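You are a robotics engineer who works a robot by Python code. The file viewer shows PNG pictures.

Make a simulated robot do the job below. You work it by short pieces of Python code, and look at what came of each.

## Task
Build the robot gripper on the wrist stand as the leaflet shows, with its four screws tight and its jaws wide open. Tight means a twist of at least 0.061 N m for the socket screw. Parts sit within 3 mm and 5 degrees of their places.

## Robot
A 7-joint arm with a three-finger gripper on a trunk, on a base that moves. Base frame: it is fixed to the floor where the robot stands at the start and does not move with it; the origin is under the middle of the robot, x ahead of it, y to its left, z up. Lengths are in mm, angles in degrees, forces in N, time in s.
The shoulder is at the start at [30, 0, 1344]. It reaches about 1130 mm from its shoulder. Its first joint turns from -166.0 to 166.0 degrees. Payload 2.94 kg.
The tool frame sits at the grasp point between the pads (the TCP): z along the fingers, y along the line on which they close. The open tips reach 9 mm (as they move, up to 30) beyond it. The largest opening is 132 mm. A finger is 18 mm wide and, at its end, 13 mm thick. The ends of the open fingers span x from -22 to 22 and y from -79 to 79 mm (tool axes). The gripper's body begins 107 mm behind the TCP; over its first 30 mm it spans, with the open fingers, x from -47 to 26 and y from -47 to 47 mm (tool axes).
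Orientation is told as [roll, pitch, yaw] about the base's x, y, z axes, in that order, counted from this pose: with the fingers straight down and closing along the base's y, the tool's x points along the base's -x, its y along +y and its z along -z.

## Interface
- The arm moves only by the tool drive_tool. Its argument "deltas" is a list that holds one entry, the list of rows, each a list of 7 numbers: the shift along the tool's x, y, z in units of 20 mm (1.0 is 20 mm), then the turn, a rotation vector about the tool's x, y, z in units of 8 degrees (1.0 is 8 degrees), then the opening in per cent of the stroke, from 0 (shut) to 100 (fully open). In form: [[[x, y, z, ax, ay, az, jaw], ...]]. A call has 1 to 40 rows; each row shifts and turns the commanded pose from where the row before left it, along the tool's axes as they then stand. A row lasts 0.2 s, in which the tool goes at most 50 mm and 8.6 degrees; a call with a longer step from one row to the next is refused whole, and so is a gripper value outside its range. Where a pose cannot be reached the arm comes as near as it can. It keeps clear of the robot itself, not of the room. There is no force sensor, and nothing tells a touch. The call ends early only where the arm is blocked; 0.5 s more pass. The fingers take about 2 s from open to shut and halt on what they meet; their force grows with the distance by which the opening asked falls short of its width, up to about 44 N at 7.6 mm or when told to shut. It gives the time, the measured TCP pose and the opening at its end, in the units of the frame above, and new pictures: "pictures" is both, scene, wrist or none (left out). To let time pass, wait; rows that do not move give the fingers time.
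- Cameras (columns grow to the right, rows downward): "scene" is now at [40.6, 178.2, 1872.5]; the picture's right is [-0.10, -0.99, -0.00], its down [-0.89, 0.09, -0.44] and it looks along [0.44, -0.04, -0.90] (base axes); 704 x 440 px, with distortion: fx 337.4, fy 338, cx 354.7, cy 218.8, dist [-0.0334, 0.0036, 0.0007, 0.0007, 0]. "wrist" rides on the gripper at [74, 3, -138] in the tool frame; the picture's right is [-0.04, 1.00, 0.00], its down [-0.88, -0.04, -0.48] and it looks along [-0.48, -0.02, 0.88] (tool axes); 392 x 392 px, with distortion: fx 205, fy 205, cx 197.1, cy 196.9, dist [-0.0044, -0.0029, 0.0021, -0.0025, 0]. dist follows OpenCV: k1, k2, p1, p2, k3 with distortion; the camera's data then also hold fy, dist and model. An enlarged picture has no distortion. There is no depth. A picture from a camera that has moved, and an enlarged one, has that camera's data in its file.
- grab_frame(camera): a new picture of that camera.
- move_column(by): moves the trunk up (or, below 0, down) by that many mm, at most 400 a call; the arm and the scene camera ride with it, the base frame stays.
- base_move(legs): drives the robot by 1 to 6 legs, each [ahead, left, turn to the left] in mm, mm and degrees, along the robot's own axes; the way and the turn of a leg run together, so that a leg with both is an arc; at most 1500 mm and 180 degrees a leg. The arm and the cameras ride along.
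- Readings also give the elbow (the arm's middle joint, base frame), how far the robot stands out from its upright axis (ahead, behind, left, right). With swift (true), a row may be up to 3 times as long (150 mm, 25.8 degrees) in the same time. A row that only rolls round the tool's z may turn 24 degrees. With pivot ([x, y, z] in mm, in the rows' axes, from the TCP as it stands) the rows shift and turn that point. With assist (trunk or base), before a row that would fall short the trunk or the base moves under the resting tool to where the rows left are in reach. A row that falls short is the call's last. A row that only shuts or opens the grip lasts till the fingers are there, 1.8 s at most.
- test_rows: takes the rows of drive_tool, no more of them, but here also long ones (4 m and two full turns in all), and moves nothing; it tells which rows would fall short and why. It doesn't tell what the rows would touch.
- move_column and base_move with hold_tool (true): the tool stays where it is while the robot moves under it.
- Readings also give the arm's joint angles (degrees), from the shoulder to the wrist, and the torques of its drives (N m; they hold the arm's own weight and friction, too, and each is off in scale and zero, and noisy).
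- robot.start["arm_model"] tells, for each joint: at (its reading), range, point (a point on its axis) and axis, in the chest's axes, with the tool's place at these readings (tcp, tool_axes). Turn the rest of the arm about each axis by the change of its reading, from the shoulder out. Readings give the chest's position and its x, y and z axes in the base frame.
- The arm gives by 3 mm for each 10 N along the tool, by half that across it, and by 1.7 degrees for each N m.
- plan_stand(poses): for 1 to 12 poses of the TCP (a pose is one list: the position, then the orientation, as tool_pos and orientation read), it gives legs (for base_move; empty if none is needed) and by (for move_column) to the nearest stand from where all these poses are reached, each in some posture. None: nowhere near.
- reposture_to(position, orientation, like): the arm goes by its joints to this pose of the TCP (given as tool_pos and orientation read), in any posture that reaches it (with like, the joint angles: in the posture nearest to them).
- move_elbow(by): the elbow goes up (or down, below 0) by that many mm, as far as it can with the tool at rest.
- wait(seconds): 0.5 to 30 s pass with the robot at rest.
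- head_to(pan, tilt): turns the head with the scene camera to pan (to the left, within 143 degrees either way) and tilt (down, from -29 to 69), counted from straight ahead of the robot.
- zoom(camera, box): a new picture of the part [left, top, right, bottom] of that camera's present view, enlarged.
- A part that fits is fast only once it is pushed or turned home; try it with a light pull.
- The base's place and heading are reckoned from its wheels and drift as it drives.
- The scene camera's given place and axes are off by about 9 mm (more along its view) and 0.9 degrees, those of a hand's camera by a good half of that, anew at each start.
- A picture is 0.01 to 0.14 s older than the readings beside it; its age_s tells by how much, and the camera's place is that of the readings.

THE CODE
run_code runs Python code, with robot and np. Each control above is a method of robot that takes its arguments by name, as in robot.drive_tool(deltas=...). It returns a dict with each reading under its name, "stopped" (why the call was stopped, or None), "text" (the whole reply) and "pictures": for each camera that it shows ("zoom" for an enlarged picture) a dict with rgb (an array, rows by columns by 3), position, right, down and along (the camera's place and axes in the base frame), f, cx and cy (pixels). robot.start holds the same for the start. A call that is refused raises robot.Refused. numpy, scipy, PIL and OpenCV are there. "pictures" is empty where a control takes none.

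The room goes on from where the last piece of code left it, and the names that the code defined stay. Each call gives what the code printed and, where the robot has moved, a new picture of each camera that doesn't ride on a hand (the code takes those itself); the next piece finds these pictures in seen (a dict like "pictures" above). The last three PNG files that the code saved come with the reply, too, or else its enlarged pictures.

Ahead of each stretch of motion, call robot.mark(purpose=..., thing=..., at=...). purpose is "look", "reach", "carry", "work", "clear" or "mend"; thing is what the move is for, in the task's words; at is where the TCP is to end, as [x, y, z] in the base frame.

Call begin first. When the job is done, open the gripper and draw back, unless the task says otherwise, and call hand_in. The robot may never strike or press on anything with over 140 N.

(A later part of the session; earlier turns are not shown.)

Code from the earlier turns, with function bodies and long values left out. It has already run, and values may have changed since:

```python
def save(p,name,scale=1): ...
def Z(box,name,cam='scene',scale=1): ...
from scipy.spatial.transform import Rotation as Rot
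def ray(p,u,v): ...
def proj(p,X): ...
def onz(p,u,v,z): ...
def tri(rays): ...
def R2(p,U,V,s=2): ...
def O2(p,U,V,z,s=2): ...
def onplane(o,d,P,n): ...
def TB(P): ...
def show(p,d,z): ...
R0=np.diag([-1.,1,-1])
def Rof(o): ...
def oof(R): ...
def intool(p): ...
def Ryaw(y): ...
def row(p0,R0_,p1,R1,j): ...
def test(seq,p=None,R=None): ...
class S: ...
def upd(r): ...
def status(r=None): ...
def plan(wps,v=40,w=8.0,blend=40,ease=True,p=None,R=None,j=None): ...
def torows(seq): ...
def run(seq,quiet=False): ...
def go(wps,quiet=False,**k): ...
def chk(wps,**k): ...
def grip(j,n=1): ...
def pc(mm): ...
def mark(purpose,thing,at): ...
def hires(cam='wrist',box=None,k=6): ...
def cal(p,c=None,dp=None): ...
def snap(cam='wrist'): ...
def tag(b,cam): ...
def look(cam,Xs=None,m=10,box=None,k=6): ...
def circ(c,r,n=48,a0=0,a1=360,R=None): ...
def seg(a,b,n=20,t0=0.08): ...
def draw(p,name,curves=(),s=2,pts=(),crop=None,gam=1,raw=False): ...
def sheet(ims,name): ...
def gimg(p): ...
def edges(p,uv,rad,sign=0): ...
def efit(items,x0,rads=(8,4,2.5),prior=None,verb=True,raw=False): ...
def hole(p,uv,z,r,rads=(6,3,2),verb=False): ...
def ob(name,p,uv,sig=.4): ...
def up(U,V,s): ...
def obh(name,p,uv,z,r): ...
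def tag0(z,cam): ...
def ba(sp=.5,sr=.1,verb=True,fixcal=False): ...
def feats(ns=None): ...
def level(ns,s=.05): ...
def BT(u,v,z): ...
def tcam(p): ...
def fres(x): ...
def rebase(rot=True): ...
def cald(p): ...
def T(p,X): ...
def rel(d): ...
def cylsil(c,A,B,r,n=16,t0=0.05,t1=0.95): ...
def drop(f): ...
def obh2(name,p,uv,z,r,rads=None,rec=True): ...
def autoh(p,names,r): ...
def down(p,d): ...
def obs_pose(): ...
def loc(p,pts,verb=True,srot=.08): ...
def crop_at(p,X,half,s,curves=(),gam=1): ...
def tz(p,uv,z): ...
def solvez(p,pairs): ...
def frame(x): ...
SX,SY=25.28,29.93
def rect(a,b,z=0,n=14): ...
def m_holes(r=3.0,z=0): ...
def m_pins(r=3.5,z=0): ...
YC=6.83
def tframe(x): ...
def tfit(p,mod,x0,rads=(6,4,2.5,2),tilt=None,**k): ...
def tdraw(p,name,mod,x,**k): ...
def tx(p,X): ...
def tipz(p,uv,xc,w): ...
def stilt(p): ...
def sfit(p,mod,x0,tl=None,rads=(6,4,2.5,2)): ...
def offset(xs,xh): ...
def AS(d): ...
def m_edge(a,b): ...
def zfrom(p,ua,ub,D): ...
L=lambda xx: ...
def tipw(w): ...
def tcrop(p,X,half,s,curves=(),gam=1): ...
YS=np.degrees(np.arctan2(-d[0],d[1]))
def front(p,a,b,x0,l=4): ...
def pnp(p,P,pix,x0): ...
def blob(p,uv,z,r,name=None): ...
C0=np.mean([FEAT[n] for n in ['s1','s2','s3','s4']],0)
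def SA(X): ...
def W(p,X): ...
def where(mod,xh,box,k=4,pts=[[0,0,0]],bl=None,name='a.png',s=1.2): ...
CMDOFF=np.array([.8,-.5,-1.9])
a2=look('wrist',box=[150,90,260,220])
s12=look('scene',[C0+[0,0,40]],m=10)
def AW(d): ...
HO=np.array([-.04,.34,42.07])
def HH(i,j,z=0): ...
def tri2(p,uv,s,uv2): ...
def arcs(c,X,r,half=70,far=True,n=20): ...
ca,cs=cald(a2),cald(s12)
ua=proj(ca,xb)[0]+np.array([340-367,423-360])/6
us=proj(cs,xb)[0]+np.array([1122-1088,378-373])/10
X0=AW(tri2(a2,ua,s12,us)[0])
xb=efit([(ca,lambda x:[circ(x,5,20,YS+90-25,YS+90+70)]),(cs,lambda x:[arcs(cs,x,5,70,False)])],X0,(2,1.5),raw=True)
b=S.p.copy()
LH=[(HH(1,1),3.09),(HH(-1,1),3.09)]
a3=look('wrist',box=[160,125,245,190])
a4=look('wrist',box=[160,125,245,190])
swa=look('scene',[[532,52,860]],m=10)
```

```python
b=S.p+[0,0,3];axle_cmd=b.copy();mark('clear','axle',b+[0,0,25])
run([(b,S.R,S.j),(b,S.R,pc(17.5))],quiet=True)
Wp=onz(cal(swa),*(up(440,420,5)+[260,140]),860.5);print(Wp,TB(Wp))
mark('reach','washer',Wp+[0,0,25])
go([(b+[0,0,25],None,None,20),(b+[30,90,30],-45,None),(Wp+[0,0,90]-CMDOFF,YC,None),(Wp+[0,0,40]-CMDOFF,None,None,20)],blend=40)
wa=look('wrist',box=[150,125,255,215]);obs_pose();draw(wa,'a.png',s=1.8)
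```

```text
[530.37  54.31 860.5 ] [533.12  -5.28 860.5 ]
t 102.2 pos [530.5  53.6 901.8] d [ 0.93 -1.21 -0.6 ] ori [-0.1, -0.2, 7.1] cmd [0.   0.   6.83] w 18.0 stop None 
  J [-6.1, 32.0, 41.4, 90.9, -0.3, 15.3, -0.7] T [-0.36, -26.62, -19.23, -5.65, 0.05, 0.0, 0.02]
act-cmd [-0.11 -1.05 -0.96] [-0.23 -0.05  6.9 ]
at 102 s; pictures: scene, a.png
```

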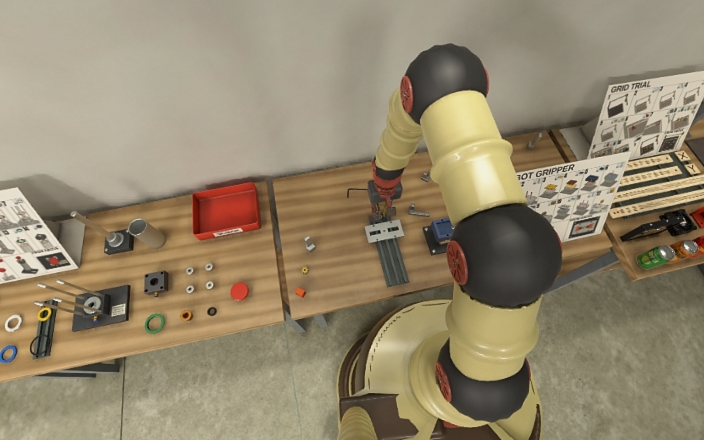

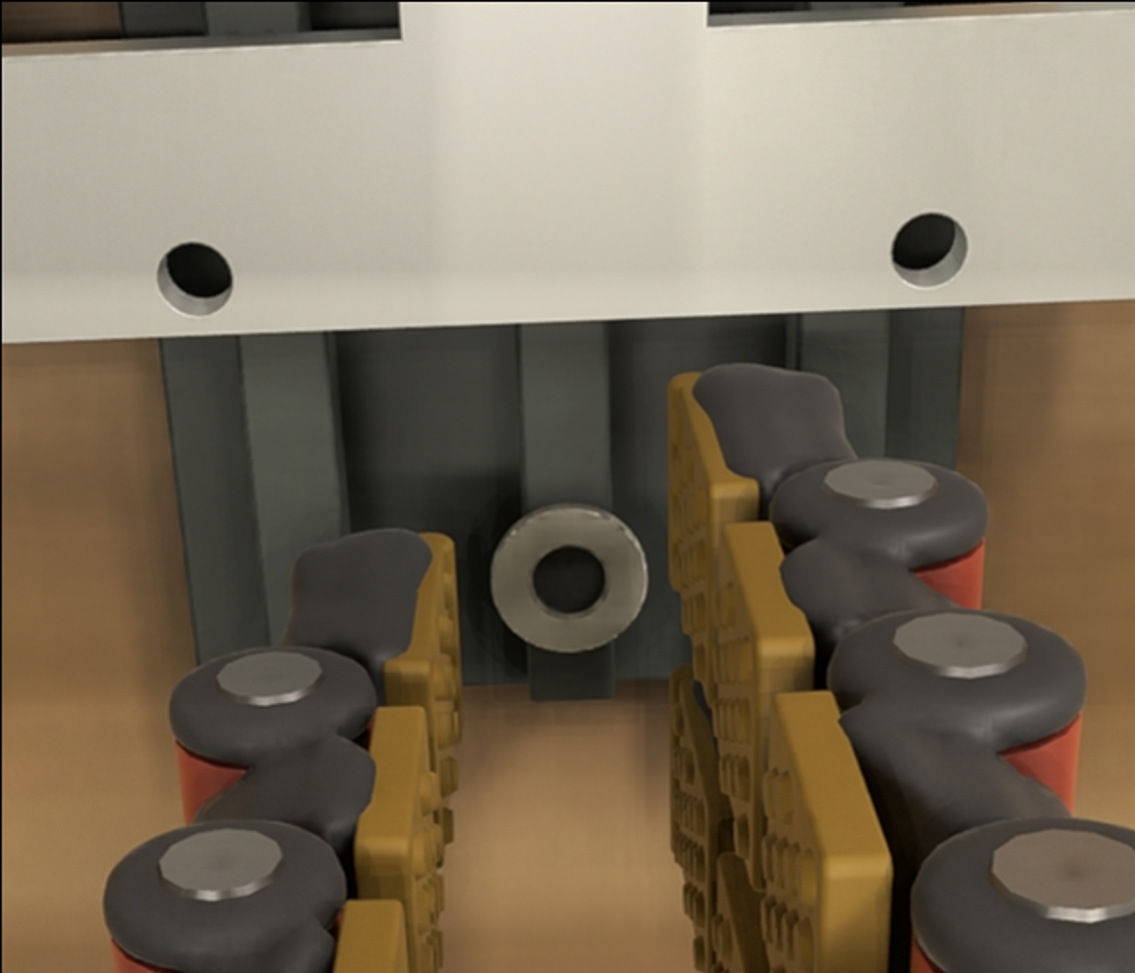

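```python
c=tcam(wa)
def thole(p,uv,z,r,rads=(4,3,2)):
    c=tcam(p);X=onz(c,*uv,z);x=efit([(c,lambda x:[circ([x[0],x[1],z],x[2])])],[X[0],X[1],r],rads,raw=True,verb=False);return proj(c,[x[0],x[1],z])[0],x
u1,_=thole(wa,up(195,279,1.8),38,3.05);u2,_=thole(wa,up(930,250,1.8),38,3.05)
zc_,A_,B_=zfrom(wa,u1,u2,2*SY);print(zc_,A_,B_)
th_=efit([(c,lambda y:[circ(A_+[0,0,y[0]],3.05,16,130,230),circ(B_+[0,0,y[0]],3.05,16,130,230)])],[4],(3,2),raw=True)
zr=zc_+th_[0]
print('ribs',[tz(wa,up(*q,1.8),zr)[:2] for q in[(243,400),(334,400),(521,400),(609,400),(802,340),(889,340)]])
uw,xw=thole(wa,up(569,579,1.8),zr-1.6,7);print(xw,thole(wa,up(569,580,1.8),zr-1.6,3.3)[1]);print('cover edge',tz(wa,up(565,322,1.8),zc_))
tcrop(wa,[xw[0],xw[1],zr-1.6],55,7,[circ([xw[0],xw[1],zr-1.6],xw[2]),circ([xw[0],xw[1],zr],xw[2])],.6).save('a.png')
```

```text
37.05817833839842 [ 28.94 -29.12  37.06] [28.83 30.74 37.06]
fit [5.18] n 32 med px 0.16
ribs [array([ 16.81, -26.89]), array([ 16.48, -19.05]), array([15.79, -2.93]), array([15.46,  4.66]), array([20.09, 21.21]), array([19.77, 28.63])]
[-0.58  0.73  7.07] [-0.56  0.73  3.25]
cover edge [24.1   0.95 37.06]
crop (260, 267, 370, 377)
at 102 s; pictures: a.png
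```

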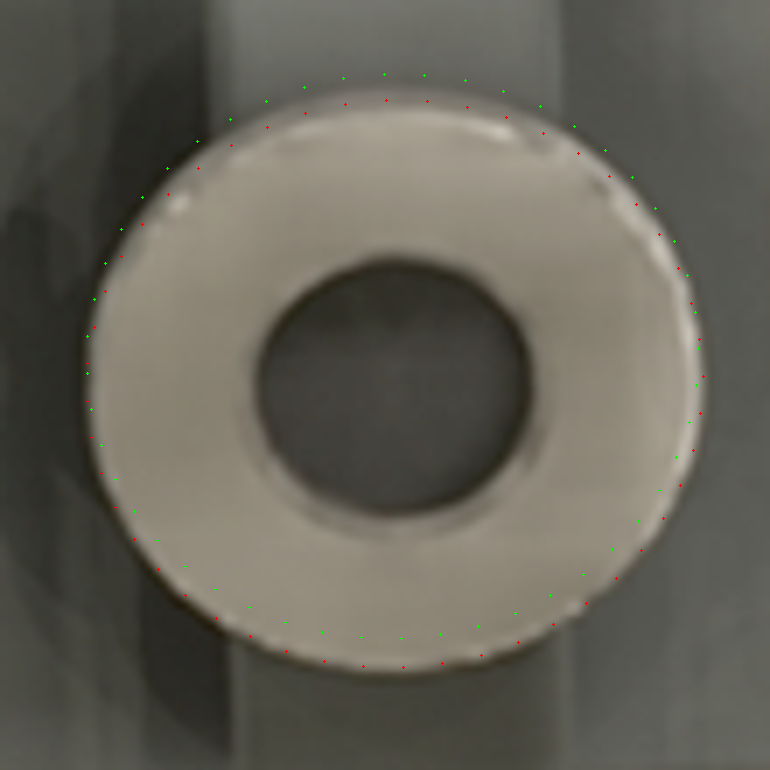

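```python
go([(down(wa,[-.6,.1,8]),None,pc(14.5)),(down(wa,[-.6,.1,16]),None,None,4)],v=8,blend=0)
grip(pc(10))
wb=look('wrist',box=[168,145,233,210]);draw(wb,'a.png',s=2)
```

```text
t 103.6 pos [530.4  54.2 885.9] d [ 0.22 -0.72 -0.5 ] ori [-0.3, 0.0, 7.0] cmd [0.   0.   6.83] w 15.1 stop None 
  J [-6.2, 33.9, 41.7, 89.5, -0.8, 14.5, -0.1] T [-0.88, -25.05, -17.64, -4.98, -0.05, -0.23, 0.07]
t 104.8 pos [530.5  54.2 885.5] d [ 0.32 -0.72 -0.9 ] ori [0.0, -0.1, 7.0] cmd [0.   0.   6.83] w 12.6 stop None 
  J [-6.0, 34.0, 41.7, 89.5, 0.2, 14.5, -1.2] T [-0.79, -26.25, -18.13, -4.84, 0.1, 0.08, 0.0]
at 105 s; pictures: scene, a.png
```

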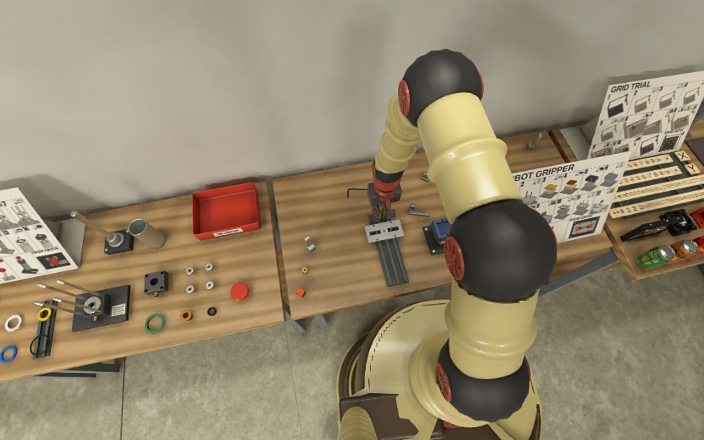

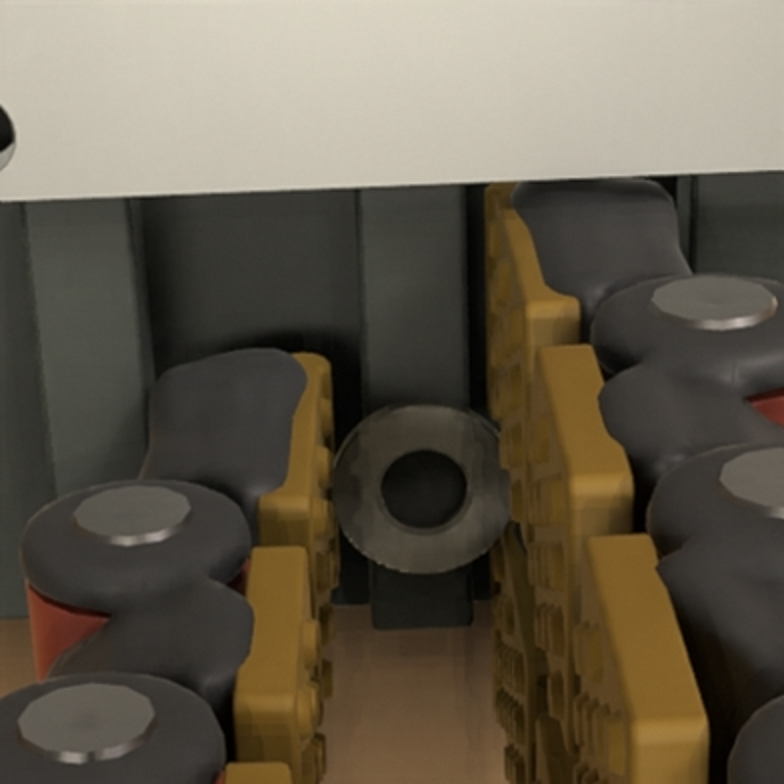

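```python
tgt=AW([0,.3-.7,58+26+6])-CMDOFF*[1,1,.6]
mark('carry','washer',tgt-[0,0,18])
go([(S.p+[0,0,30],None,None,15),(np.r_[S.p[:2]*.8+.2*tgt[:2],1005],None,None),(tgt+[0,0,18],None,None),(tgt,None,None,12)],blend=50)
wc=look('wrist',box=[150,125,255,215]);draw(wc,'a.png',s=1.8,gam=.7)
s13=look('scene',[C0+[0,0,50]],m=10);draw(s13,'b.png',crop=(250,120,450,320),s=4,gam=.7)
```

```text
t 108.5 pos [ 440.2 -159.4  988.2] d [ 0.16 -1.75 -1.87] ori [-0.1, 0.1, 7.0] cmd [0.   0.   6.83] w 12.6 stop None 
  J [21.2, 16.2, 42.2, 104.6, -0.4, 16.8, -27.8] T [-1.14, -22.48, -18.98, -5.52, 0.04, 0.01, 0.08]
at 109 s; pictures: scene, a.png, b.png
```

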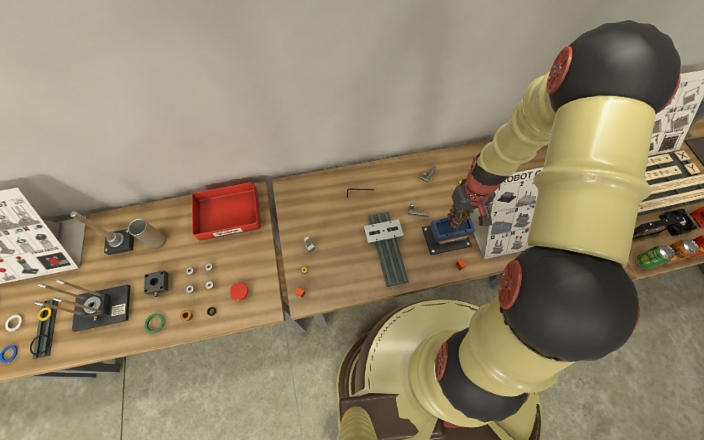

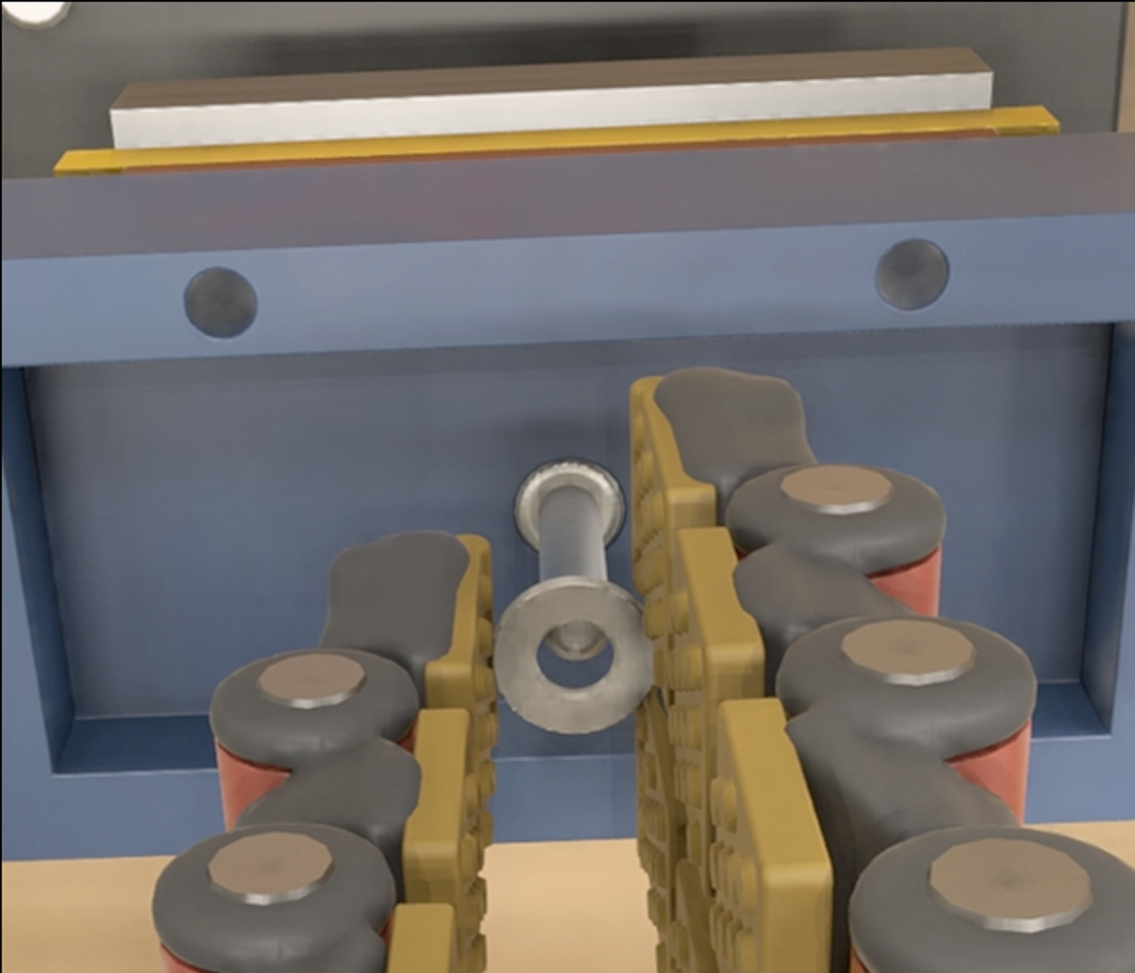

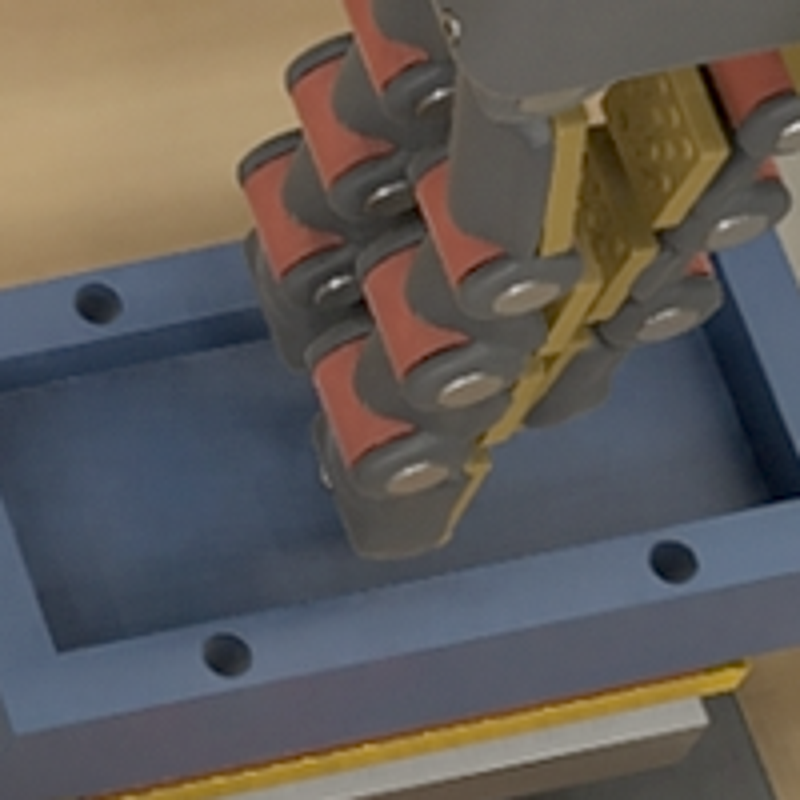

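```python
LF=[(HH(-1,1),3.09),(HH(-1,-1),3.09)];loc(wc,LF)
c=tcam(wc);uw,xw=thole(wc,up(575,655,1.8),24.3,3.3);print(xw)
xo=efit([(c,lambda x:[circ([x[0],x[1],24.3],x[2],20,150,215),circ([x[0],x[1],24.3],x[2],20,215,330)])],[xw[0],xw[1],7],(3,2),raw=True)
o,d=ray(c,*uw);print('if x=0',o+d*(0-o[0])/d[0])
zt_=T(wc,AW([0,.3,55.9]));print('nominal axle rim',zt_)
xa=efit([(c,lambda x:[circ([x[0],x[1],zt_[2]],3,16,130,230)])],tz(wc,up(574,629,1.8),zt_[2])[:2],(2,1.5),raw=True)
print('collar',tz(wc,up(570,508,1.8),T(wc,AW([0,.3,30]))[2]),T(wc,AW([0,.34,30])))
tcrop(wc,[0,.7,26],55,7,[circ([xw[0],xw[1],24.3],xw[2]),circ([xa[0],xa[1],zt_[2]],3)],.6).save('a.png')
```

```text
loc dp [ 0.32  0.53 -0.63  0.01 -0.   -0.01] res 0.015654202512280335 true-cmd [-0.33 -1.09 -2.19] true [ 439.71 -158.74  987.88]
[-0.23  0.75  3.17]
fit [-0.34  0.82  7.18] n 36 med px 0.25
if x=0 [ 0.    0.74 23.81]
nominal axle rim [-1.27  1.23 33.04]
fit [-1.87  1.17] n 16 med px 0.05
collar [-0.98  1.36 58.94] [-1.32  1.33 58.94]
crop (263, 302, 373, 412)
at 109 s; pictures: a.png
```

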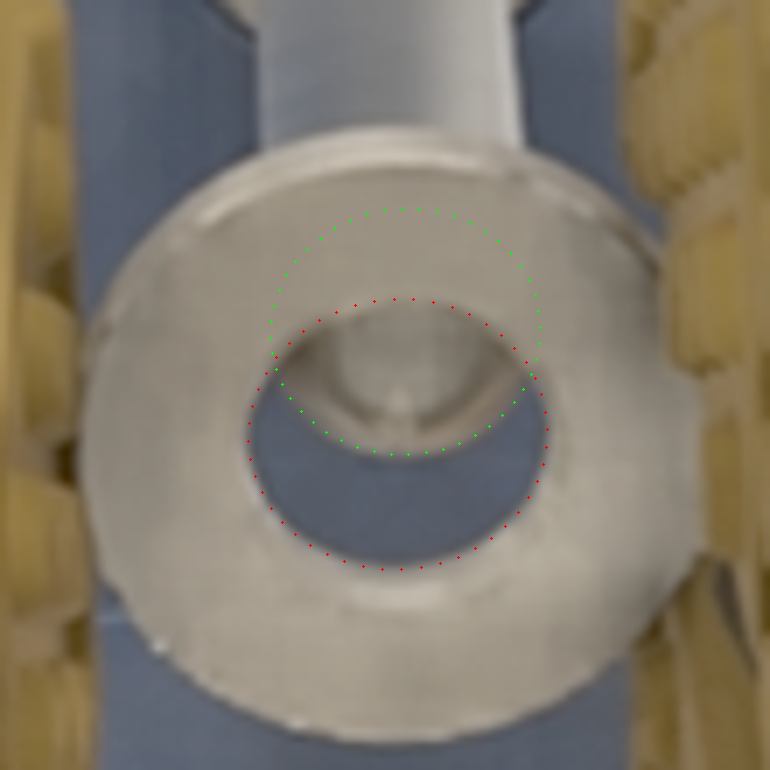

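```python
go([(down(wc,[-1.35,.42,2]),None,None,3),(down(wc,[-1.35,.42,6.3]),None,None,3)],blend=0)
wd=look('wrist',box=[150,125,255,215]);loc(wd,LF);print(T(wd,AW([0,.3,55.9])))
tcrop(wd,[0,.7,26],55,7,[circ([xw[0],xw[1],24.3],xw[2])],.6).save('a.png')
```

```text
t 109.8 pos [ 440.8 -159.5  983.5] d [-0.52 -2.41 -0.26] ori [-0.1, 0.1, 7.0] cmd [0.   0.   6.83] w 12.6 stop None 
  J [21.1, 17.1, 42.4, 104.0, -0.4, 16.3, -27.7] T [-0.43, -23.01, -18.86, -5.45, 0.05, -0.15, 0.03]
loc dp [-0.51 -1.28 -0.01 -0.02  0.    0.04] res 0.03076680727394887 true-cmd [ 0.02 -0.91 -1.95] true [ 441.34 -158.    981.81]
[ 0.46  0.69 26.98]
crop (263, 302, 373, 412)
at 110 s; pictures: scene, a.png
```

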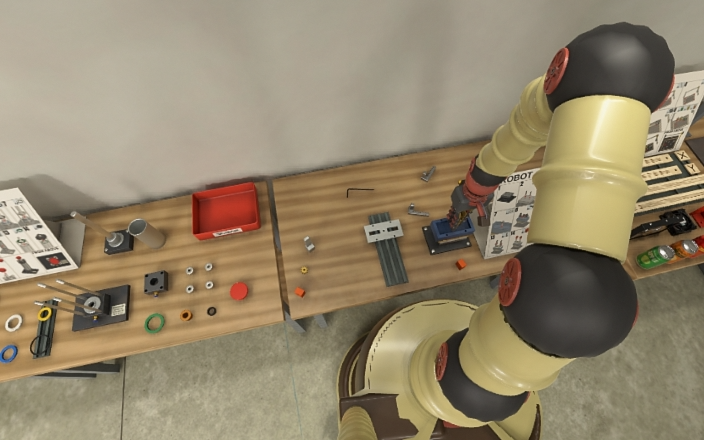

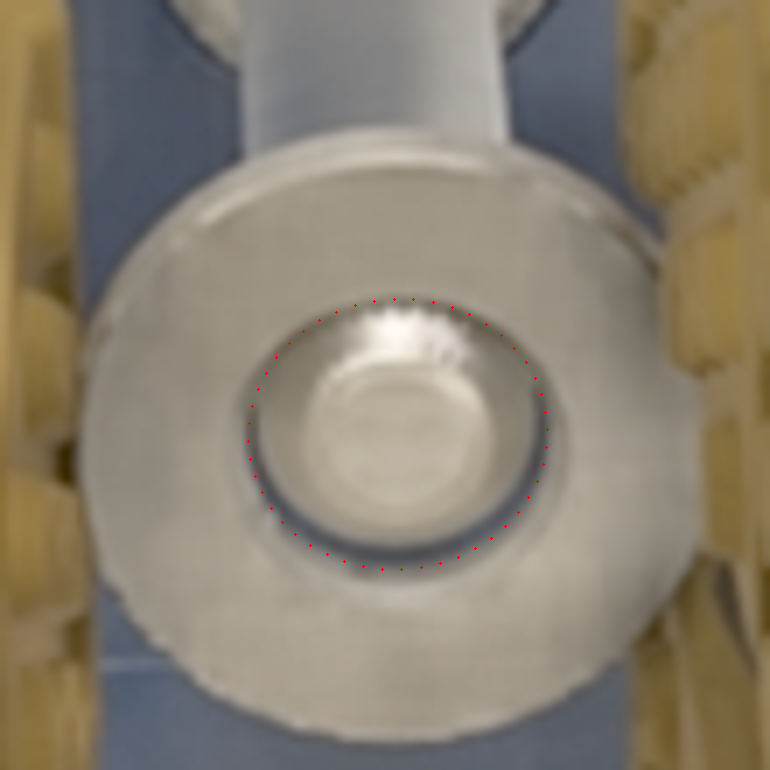

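```python
go([(S.p-[0,0,10.3],None,None,3)])
we=look('wrist',box=[168,145,233,210])
mark('clear','washer',S.p);grip(pc(20))
wf=look('wrist',box=[168,145,233,210]);sheet([draw(we,None,s=1.6,gam=.7),draw(wf,None,s=1.6,gam=.7)],'a.png')
r1=look('scene',[[545,-83,855]],m=10);r2=look('scene',[[684,-146,855]],m=10)
sheet([draw(r1,None,crop=(230,130,470,310),s=3.5),draw(r2,None,crop=(250,130,450,310),s=3.5)],'b.png')
```

```text
t 111.3 pos [ 441.6 -157.7  971.6] d [ 0.28 -0.61 -1.86] ori [-0.1, 0.1, 7.0] cmd [0.   0.   6.83] w 12.6 stop None 
  J [21.0, 18.2, 42.9, 103.3, -0.5, 15.3, -27.5] T [-1.08, -22.79, -18.05, -5.07, -0.03, -0.12, 0.03]
t 112.1 pos [ 442.  -158.4  973.7] d [ 0.68 -1.31  0.24] ori [0.0, 0.1, 7.0] cmd [0.   0.   6.83] w 19.5 stop None 
  J [21.1, 18.2, 42.9, 103.3, -0.4, 15.5, -27.7] T [-0.98, -21.88, -17.81, -5.09, 0.13, -0.06, 0.0]
at 112 s; pictures: scene, a.png, b.png
```

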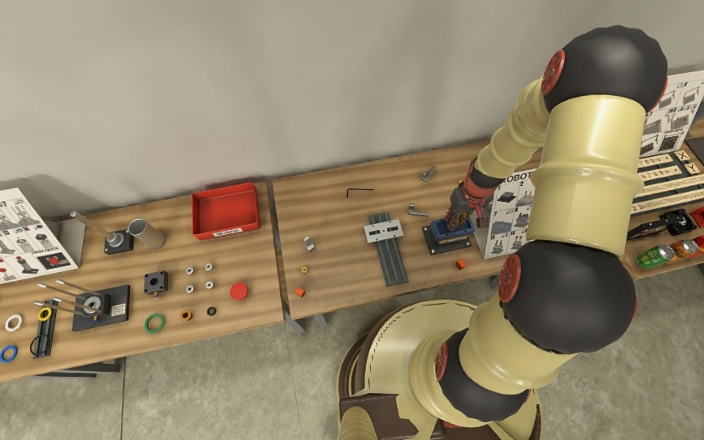

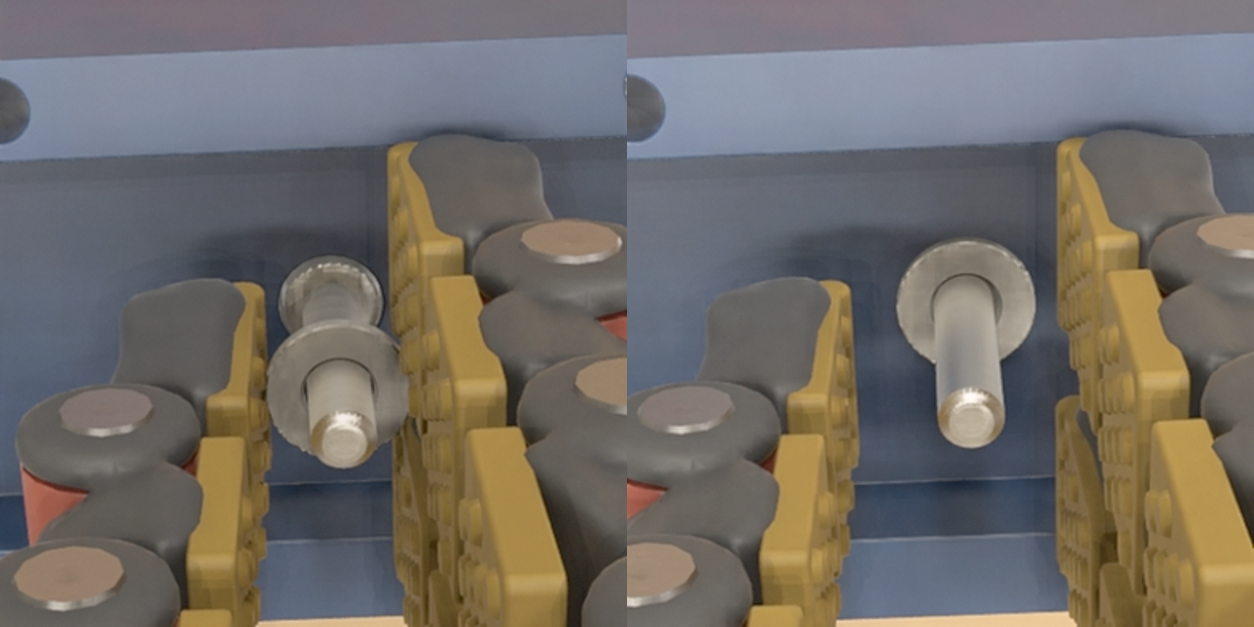

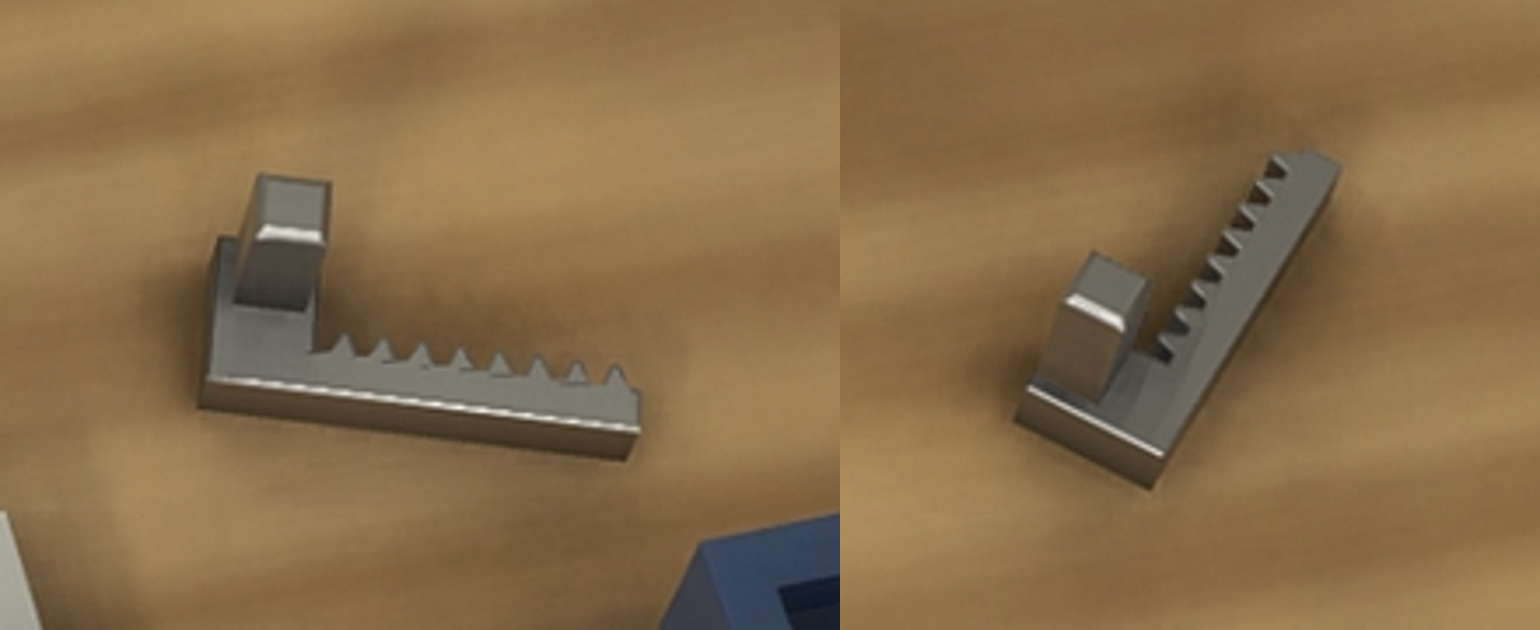

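```python
ZT=846.7
def vert(c,ub,ut,zb):
    B=onz(c,*ub,zb);o,d=ray(c,*ut);X,e=tri([(o,d),(B,np.array([0,0,1.]))]);return B,X[2]-zb,e[0]
c1=cal(r1);q=lambda U,V:up(U,V,3.5)+[230,130]
print(vert(c1,q(199,407),q(207,377),ZT),vert(c1,q(626,461),q(640,431),ZT))
A1=onz(c1,*q(199,407),ZT);B1=onz(c1,*q(626,461),ZT);ey=(A1-B1)/np.linalg.norm(A1-B1);ex=np.cross(ey,[0,0,1]);print('yaw',np.degrees(np.arctan2(ex[1],ex[0])),np.linalg.norm(A1-B1))
L=lambda P:np.array([(P-A1)@ex,(P-A1)@ey,P[2]-ZT])
hh_=11.5
for n,u in dict(barback=(640,391),headback=(218,238),postb1=(234,302),postb2=(306,310),inner=(313,352),t1=(346,333),t8=(617,364)).items(): print(n,L(onz(c1,*q(*u),ZT+hh_)))
print(vert(c1,q(234,302),q(255,238),ZT+hh_),vert(c1,q(306,310),q(326,244),ZT+hh_))
for n,u in dict(a=(258,175),b=(331,181),c=(325,240),d=(255,234)).items(): print(n,L(onz(c1,*q(*u),ZT+35)))
c2=cal(r2);q2=lambda U,V:up(U-840,V,3.5)+[250,130]
A2=onz(c2,*q2(1152,490),ZT);D2=onz(c2,*q2(1014,420),ZT);B2=onz(c2,*q2(1342,166),ZT+hh_);print(A2,D2,B2,np.linalg.norm(A2-D2),np.linalg.norm((A2-B2)[:2]));e2=(A2-B2)[:2];print('yaw2',np.degrees(np.arctan2(-e2[0],e2[1])))
```

```text
(array([536.9 , -45.82, 846.7 ]), np.float64(10.741290202531445), np.float64(0.12804323101067197)) (array([ 520.61, -113.54,  846.7 ]), np.float64(11.101093431980757), np.float64(0.03201565803819116))
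yaw -13.524428617165558 69.64659017165583
barback [  7.02 -69.31  11.5 ]
headback [25.37  0.39 11.5 ]
postb1 [13.95 -3.04 11.5 ]
postb2 [ 14.14 -14.75  11.5 ]
inner [  6.63 -16.39  11.5 ]
t1 [ 10.85 -21.47  11.5 ]
t8 [ 11.41 -65.38  11.5 ]
(array([549.75, -52.04, 858.2 ]), np.float64(22.339656530990055), np.float64(0.02543761888654064)) (array([547.2 , -63.47, 858.2 ]), np.float64(22.759338457477384), np.float64(0.20040182398738074))
a [24.81 -2.64 35.  ]
b [ 25.38 -14.32  35.  ]
c [ 14.53 -14.07  35.  ]
d [14.03 -2.91 35.  ]
[ 656.28 -135.43  846.7 ] [ 672.49 -114.34  846.7 ] [ 711.47 -177.2   858.2 ] 26.602790792462066 69.21723202878917
yaw2 52.88449314811961
at 112 s; pictures: none, as the robot has not moved
```

```python
def Rz(a): return Rot.from_euler('z',a,degrees=True).as_matrix()
RK2=np.r_[A2+Rz(52.9)@[20,-9,34.5],52.9];RK1=np.r_[A1+Rz(-13.5)@[20,-9,34.5],-13.5];print(RK1,RK2)
b=S.p.copy();mark('reach','rack',RK2[:3]+[0,0,10])
go([(b+[0,0,25],None,pc(22),20),(np.r_[RK2[:2],975],RK2[3]-.1,None),(RK2[:3]+[0,0,38]-CMDOFF*[1,1,.5],None,None,20)],blend=50)
ra=look('wrist',box=[125,120,255,215]);obs_pose();draw(ra,'a.png',s=1.6,gam=.8)
```

```text
[554.24 -59.24 881.2  -13.5 ] [ 675.52 -124.91  881.2    52.9 ]
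t 114.9 pos [ 676.7 -125.3  919.3] d [ 1.98 -0.89 -0.85] ori [-0.1, 0.1, 52.7] cmd [ 0.   0.  52.8] w 22.0 stop None 
  J [11.0, 46.0, 30.4, 70.0, -0.2, 33.2, -63.5] T [-1.1, -34.59, -22.83, -8.98, -0.04, -0.15, 0.09]
act-cmd [ 1.55 -1.11 -1.82] [-0.14  0.18 52.54]
at 115 s; pictures: scene, a.png
```

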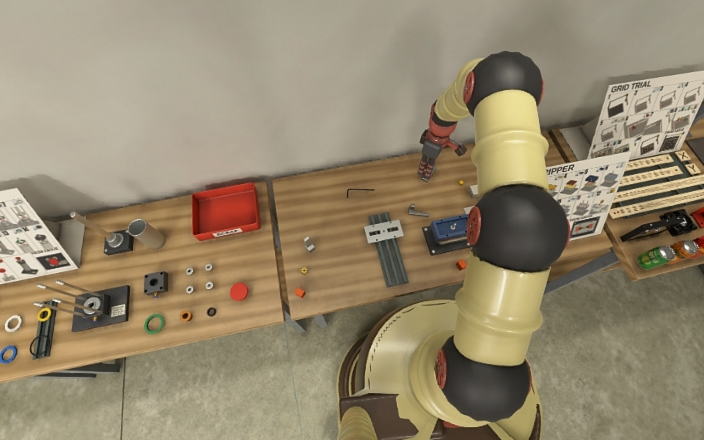

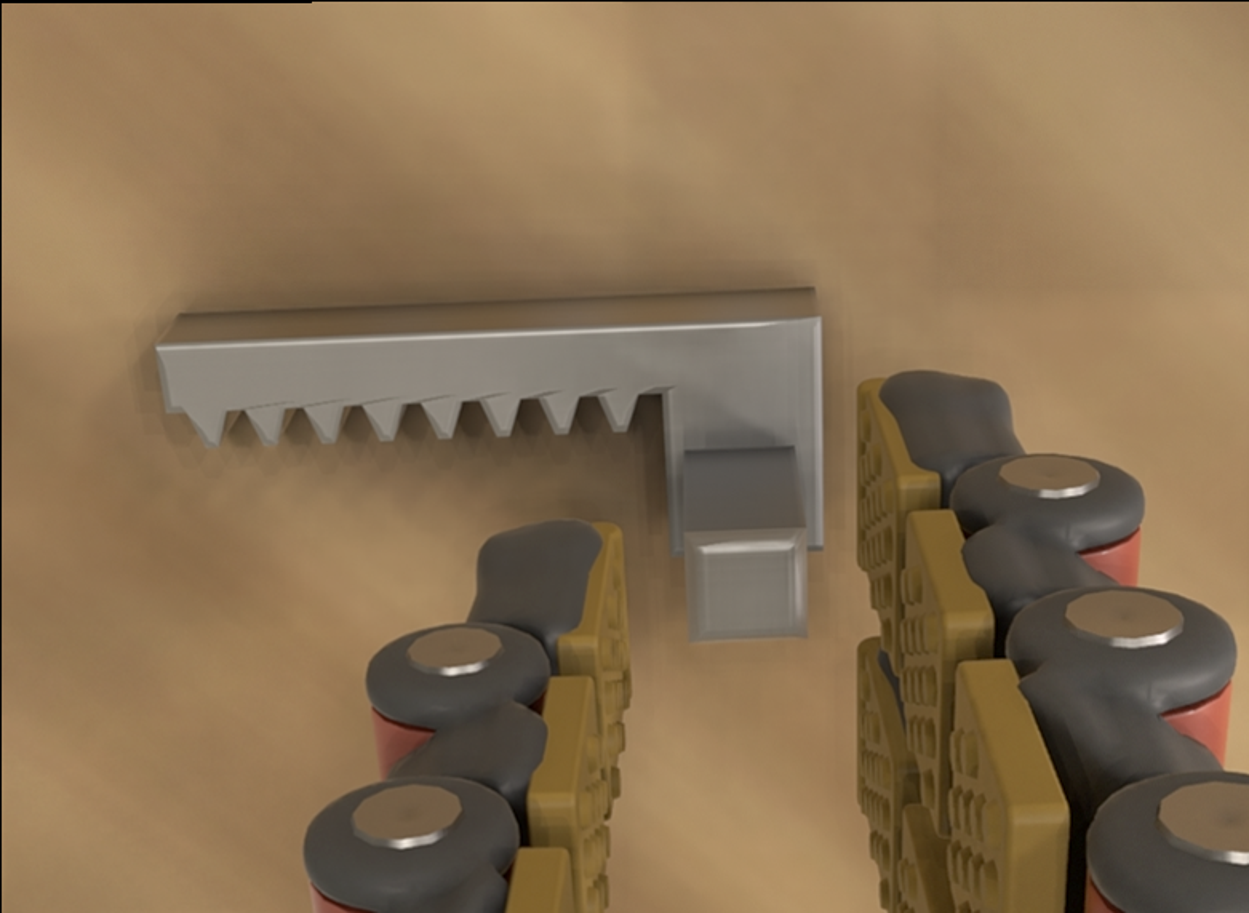

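```python
q=lambda U,V:up(U,V,1.6)
zr,a_,b_=zfrom(ra,q(214,446),q(622,431),43.98);print(zr,a_,b_,'expected',ra['tp'][2]-ZT-11.3)
for n,u in dict(fl=(157,346),fr=(821,317),br=(823,550),bl=(670,553),barend=(167,413),root=(665,391),pb1=(685,450),pb2=(795,447)).items(): print(n,tz(ra,q(*u),zr))
for dz in(21.5,22.5): print([tz(ra,q(*u),zr-dz) for u in[(686,533),(806,529),(807,637),(691,641)]])
print([tz(ra,q(*u),zr+11.3) for u in[(180,314),(815,288)]])
```

```text
60.4048060516925 [  7.17 -55.78  60.4 ] [  6.98 -11.8   60.4 ] expected 60.33407308586182
fl [ 18.41 -60.01  60.4 ]
fr [18.56  9.69 60.4 ]
br [-7.79  9.67 60.4 ]
bl [-7.41 -7.3  60.4 ]
barend [ 11.07 -60.2   60.4 ]
root [11.24 -6.97 60.4 ]
pb1 [ 4.54 -5.13 60.4 ]
pb2 [ 4.37  6.75 60.4 ]
[array([ 3.82, -5.13, 38.9 ]), array([ 3.73,  6.69, 38.9 ]), array([-8.06,  6.65, 38.9 ]), array([-7.99, -5.12, 38.9 ])]
[array([ 4.23, -5.12, 37.9 ]), array([ 4.14,  6.64, 37.9 ]), array([-7.57,  6.59, 37.9 ]), array([-7.51, -5.11, 37.9 ])]
[array([ 18.52, -60.09,  71.7 ]), array([18.47,  9.75, 71.7 ])]
at 115 s; pictures: none, as the robot has not moved
```

```python
go([(down(ra,[-1.6,.77,10]),None,None),(down(ra,[-1.6,.77,26.2]),None,None)],v=15,blend=3,quiet=True)
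grip(pc(7))
# rack bottom is 45.5 below the TCP
tgt=AW([0,.34+40.6,42.07+45.5+5])-[0,-1,-1.9]
mark('carry','rack',tgt-[0,0,17])
go([(S.p+[0,0,40],None,None,20),(np.r_[S.p[:2]*.7+.3*tgt[:2],1015],None,None),(tgt+[0,0,25],YC,None),(tgt,None,None,12)],blend=50)
rb=look('wrist',box=[110,120,255,215]);obs_pose();draw(rb,'a.png',s=1.5,gam=.8)
```

```text
t 117.1 pos [ 675.4 -122.5  891.6] d [ 0.32  0.28 -2.34] ori [-0.1, 0.3, 52.6] cmd [ 0.   0.  52.8] w 12.0 stop None 
  J [10.8, 48.8, 30.7, 68.3, -0.3, 31.8, -63.2] T [-0.64, -34.32, -22.99, -9.32, 0.01, -0.13, 0.03]
t 120.5 pos [ 435.5 -116.9  991.8] d [-0.33 -0.79 -1.6 ] ori [-0.1, 0.0, 6.9] cmd [0.   0.   6.83] w 12.0 stop None 
  J [16.1, 13.5, 44.0, 106.4, -0.2, 15.8, -22.9] T [-1.17, -21.46, -18.98, -5.88, -0.05, 0.01, 0.05]
act-cmd [-0.46  0.55 -2.  ] [-0.22 -0.1   6.84]
at 121 s; pictures: scene, a.png
```

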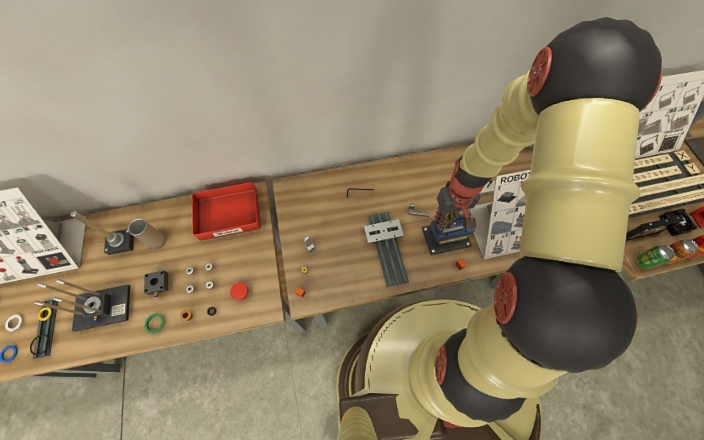

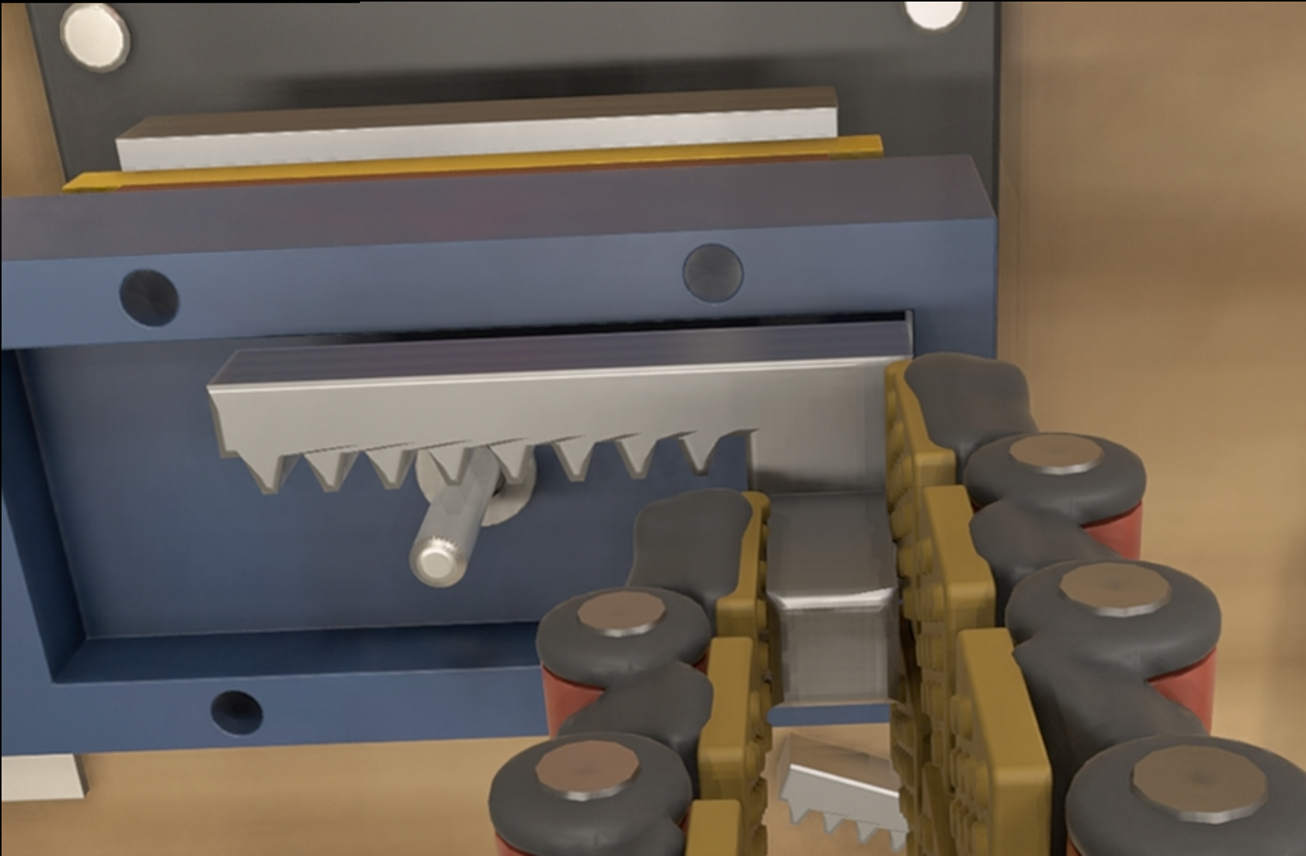

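```python
q=lambda U,V:up(U,V,1.5)
mh=[circ([-SX,SY,0],3.09,28),circ([-SX,-SY,0],3.09,28),circ([SX,-SY,0],3.09,28),seg([-20.46,50,0],[-20.46,-50,0],30),seg([-30.02,58,0],[-30.02,-50,0],30),seg([20.46,-50,0],[20.46,0,0],20),seg([-20,-50.85,0],[20,-50.85,0],14)]
xs=tfit(rb,mh,tx(rb,np.r_[AW(HO),YS]),tilt=.5,rads=(8,4,3,2))
def inT(xs,P):
    Rs=R0@Rot.from_euler('xyz',[xs[4],xs[5],xs[3]],degrees=True).as_matrix();return (np.array(P)-xs[:3])@Rs
zr,a_,b_=zfrom(rb,q(270,493),q(701,473),43.98);print(zr,inT(xs,[a_,b_]))
for z_ in (zr,34.2):
  print('bottom front',inT(xs,[tz(rb,q(236,351),z_+11.3),tz(rb,q(905,321),z_+11.3)]),'top front',inT(xs,[tz(rb,q(207,386),z_),tz(rb,q(913,355),z_)]))
```

```text
fit [ -0.52 -40.85  50.96  -0.11  -0.29   0.61] n 166 med px 0.28
33.96318932013568 [[ -9.5  -15.98  16.81]
 [ -9.87  28.    17.03]]
bottom front [[-20.83 -20.2    5.37]
 [-21.22  49.57   5.72]] top front [[-21.05 -20.24  16.67]
 [-21.39  49.57  17.02]]
bottom front [[-20.76 -20.27   5.13]
 [-21.14  49.58   5.49]] top front [[-20.97 -20.31  16.43]
 [-21.31  49.59  16.78]]
at 121 s; pictures: none, as the robot has not moved
```

```python
b=S.p.copy()
go([(b+AS([1.6,.2,-2.5]),YC-.3,None,4),(b+AS([1.6,.2,-14]),None,None,4)],blend=0)
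rc=look('wrist',box=[105,120,255,220]);draw(rc,'a.png',s=1.5,gam=.8)
xs=tfit(rc,mh[:3]+mh[4:],xs+[1.6,-.2,-14,.3,0,0],tilt=.5,rads=(8,4,3,2))
```

```text
t 122.1 pos [ 438.5 -115.9  979.3] d [ 1.1  -0.18 -0.1 ] ori [-0.1, 0.1, 6.5] cmd [0.   0.   6.53] w 12.0 stop None 
  J [16.0, 15.3, 44.7, 105.1, -0.2, 14.7, -22.3] T [-0.52, -21.66, -18.94, -5.63, 0.06, 0.02, 0.02]
fit [  1.25 -41.55  37.08   0.19  -0.3    0.44] n 135 med px 0.25
at 122 s; pictures: scene, a.png
```

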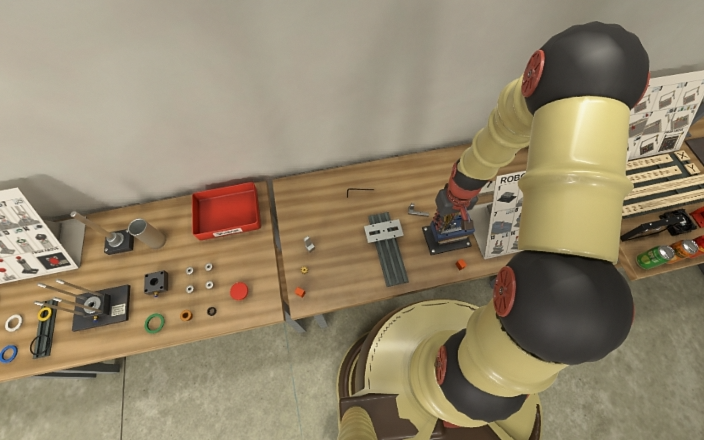

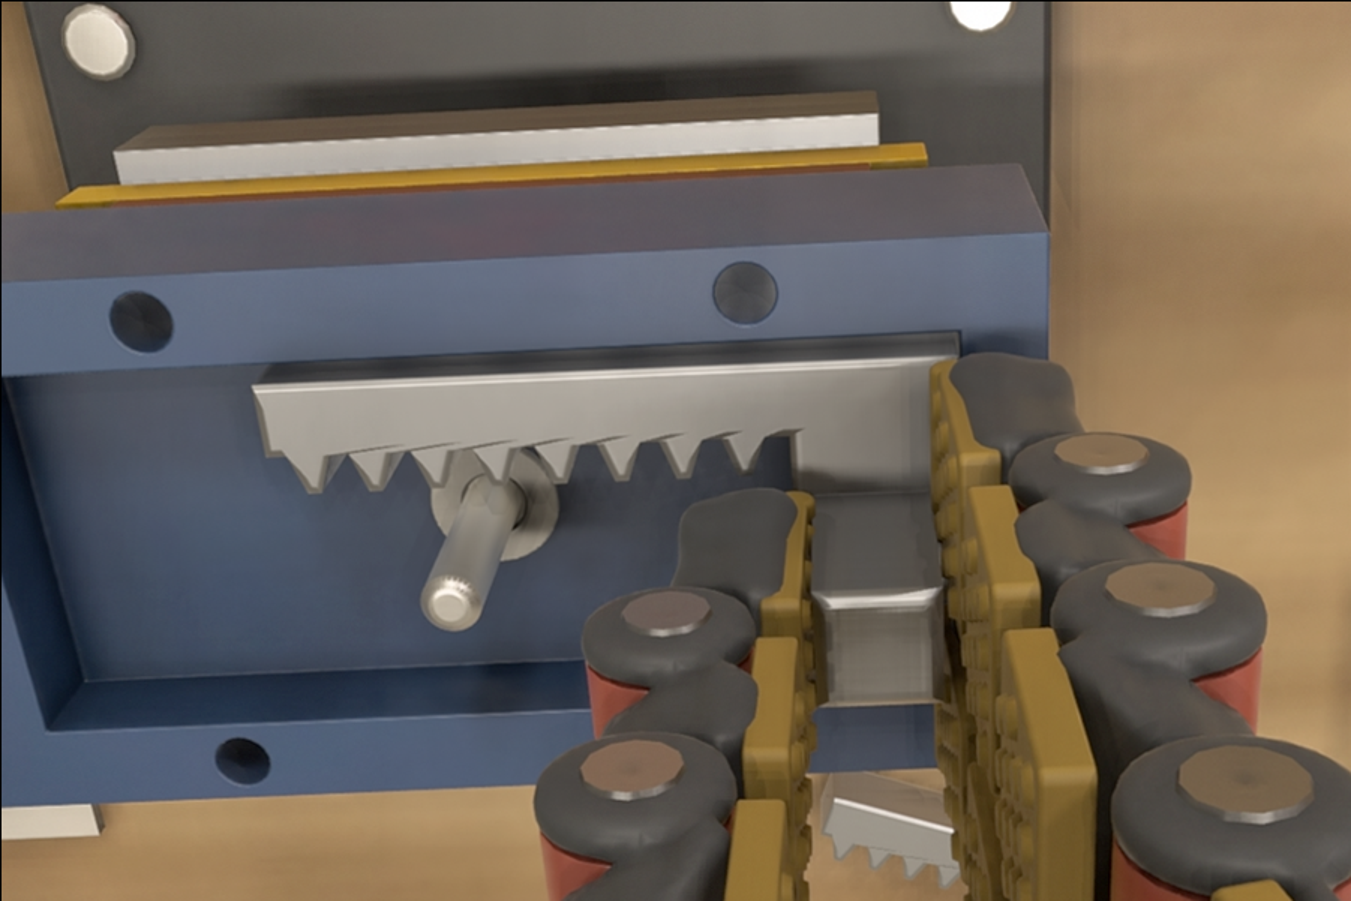

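```python
RA=np.array([tz(rb,q(207,386),34.1),tz(rb,q(913,355),34.1)]);print(inT(xs,RA))
go([(S.p+AS([-.6,.3,-2]),None,None,2),(S.p+AS([-.6,.3,-4.3]),None,None,2)],blend=0)
rack1_cmd=S.p.copy();mark('clear','rack',S.p+[0,0,25]);grip(pc(22))
rd=look('wrist',box=[105,120,255,220]);draw(rd,'a.png',s=1.2,gam=.8)
xs=tfit(rd,mh[:3]+mh[4:],xs+[-.6,-.3,-4,0,0,0],tilt=.5,rads=(6,4,3,2))
```

```text
[[-19.18 -19.41   2.73]
 [-19.15  50.45   3.1 ]]
t 123.3 pos [ 437.6 -117.1  974.2] d [ 0.84 -1.6  -0.9 ] ori [-0.1, 0.1, 6.5] cmd [0.   0.   6.53] w 12.0 stop None 
  J [15.9, 15.7, 44.9, 104.9, -0.3, 14.4, -22.1] T [-1.28, -21.05, -18.29, -5.36, -0.01, -0.1, 0.05]
t 124.2 pos [ 437.7 -117.1  973.7] d [ 0.94 -1.6  -1.4 ] ori [-0.3, -0.3, 6.5] cmd [0.   0.   6.53] w 22.4 stop None 
  J [16.0, 15.6, 45.0, 105.0, -0.1, 13.8, -22.4] T [-0.49, -21.92, -17.89, -4.83, 0.07, -0.13, 0.02]
fit [  1.19 -41.78  32.89   0.38  -0.07   0.71] n 133 med px 0.26
at 124 s; pictures: scene, a.png
```

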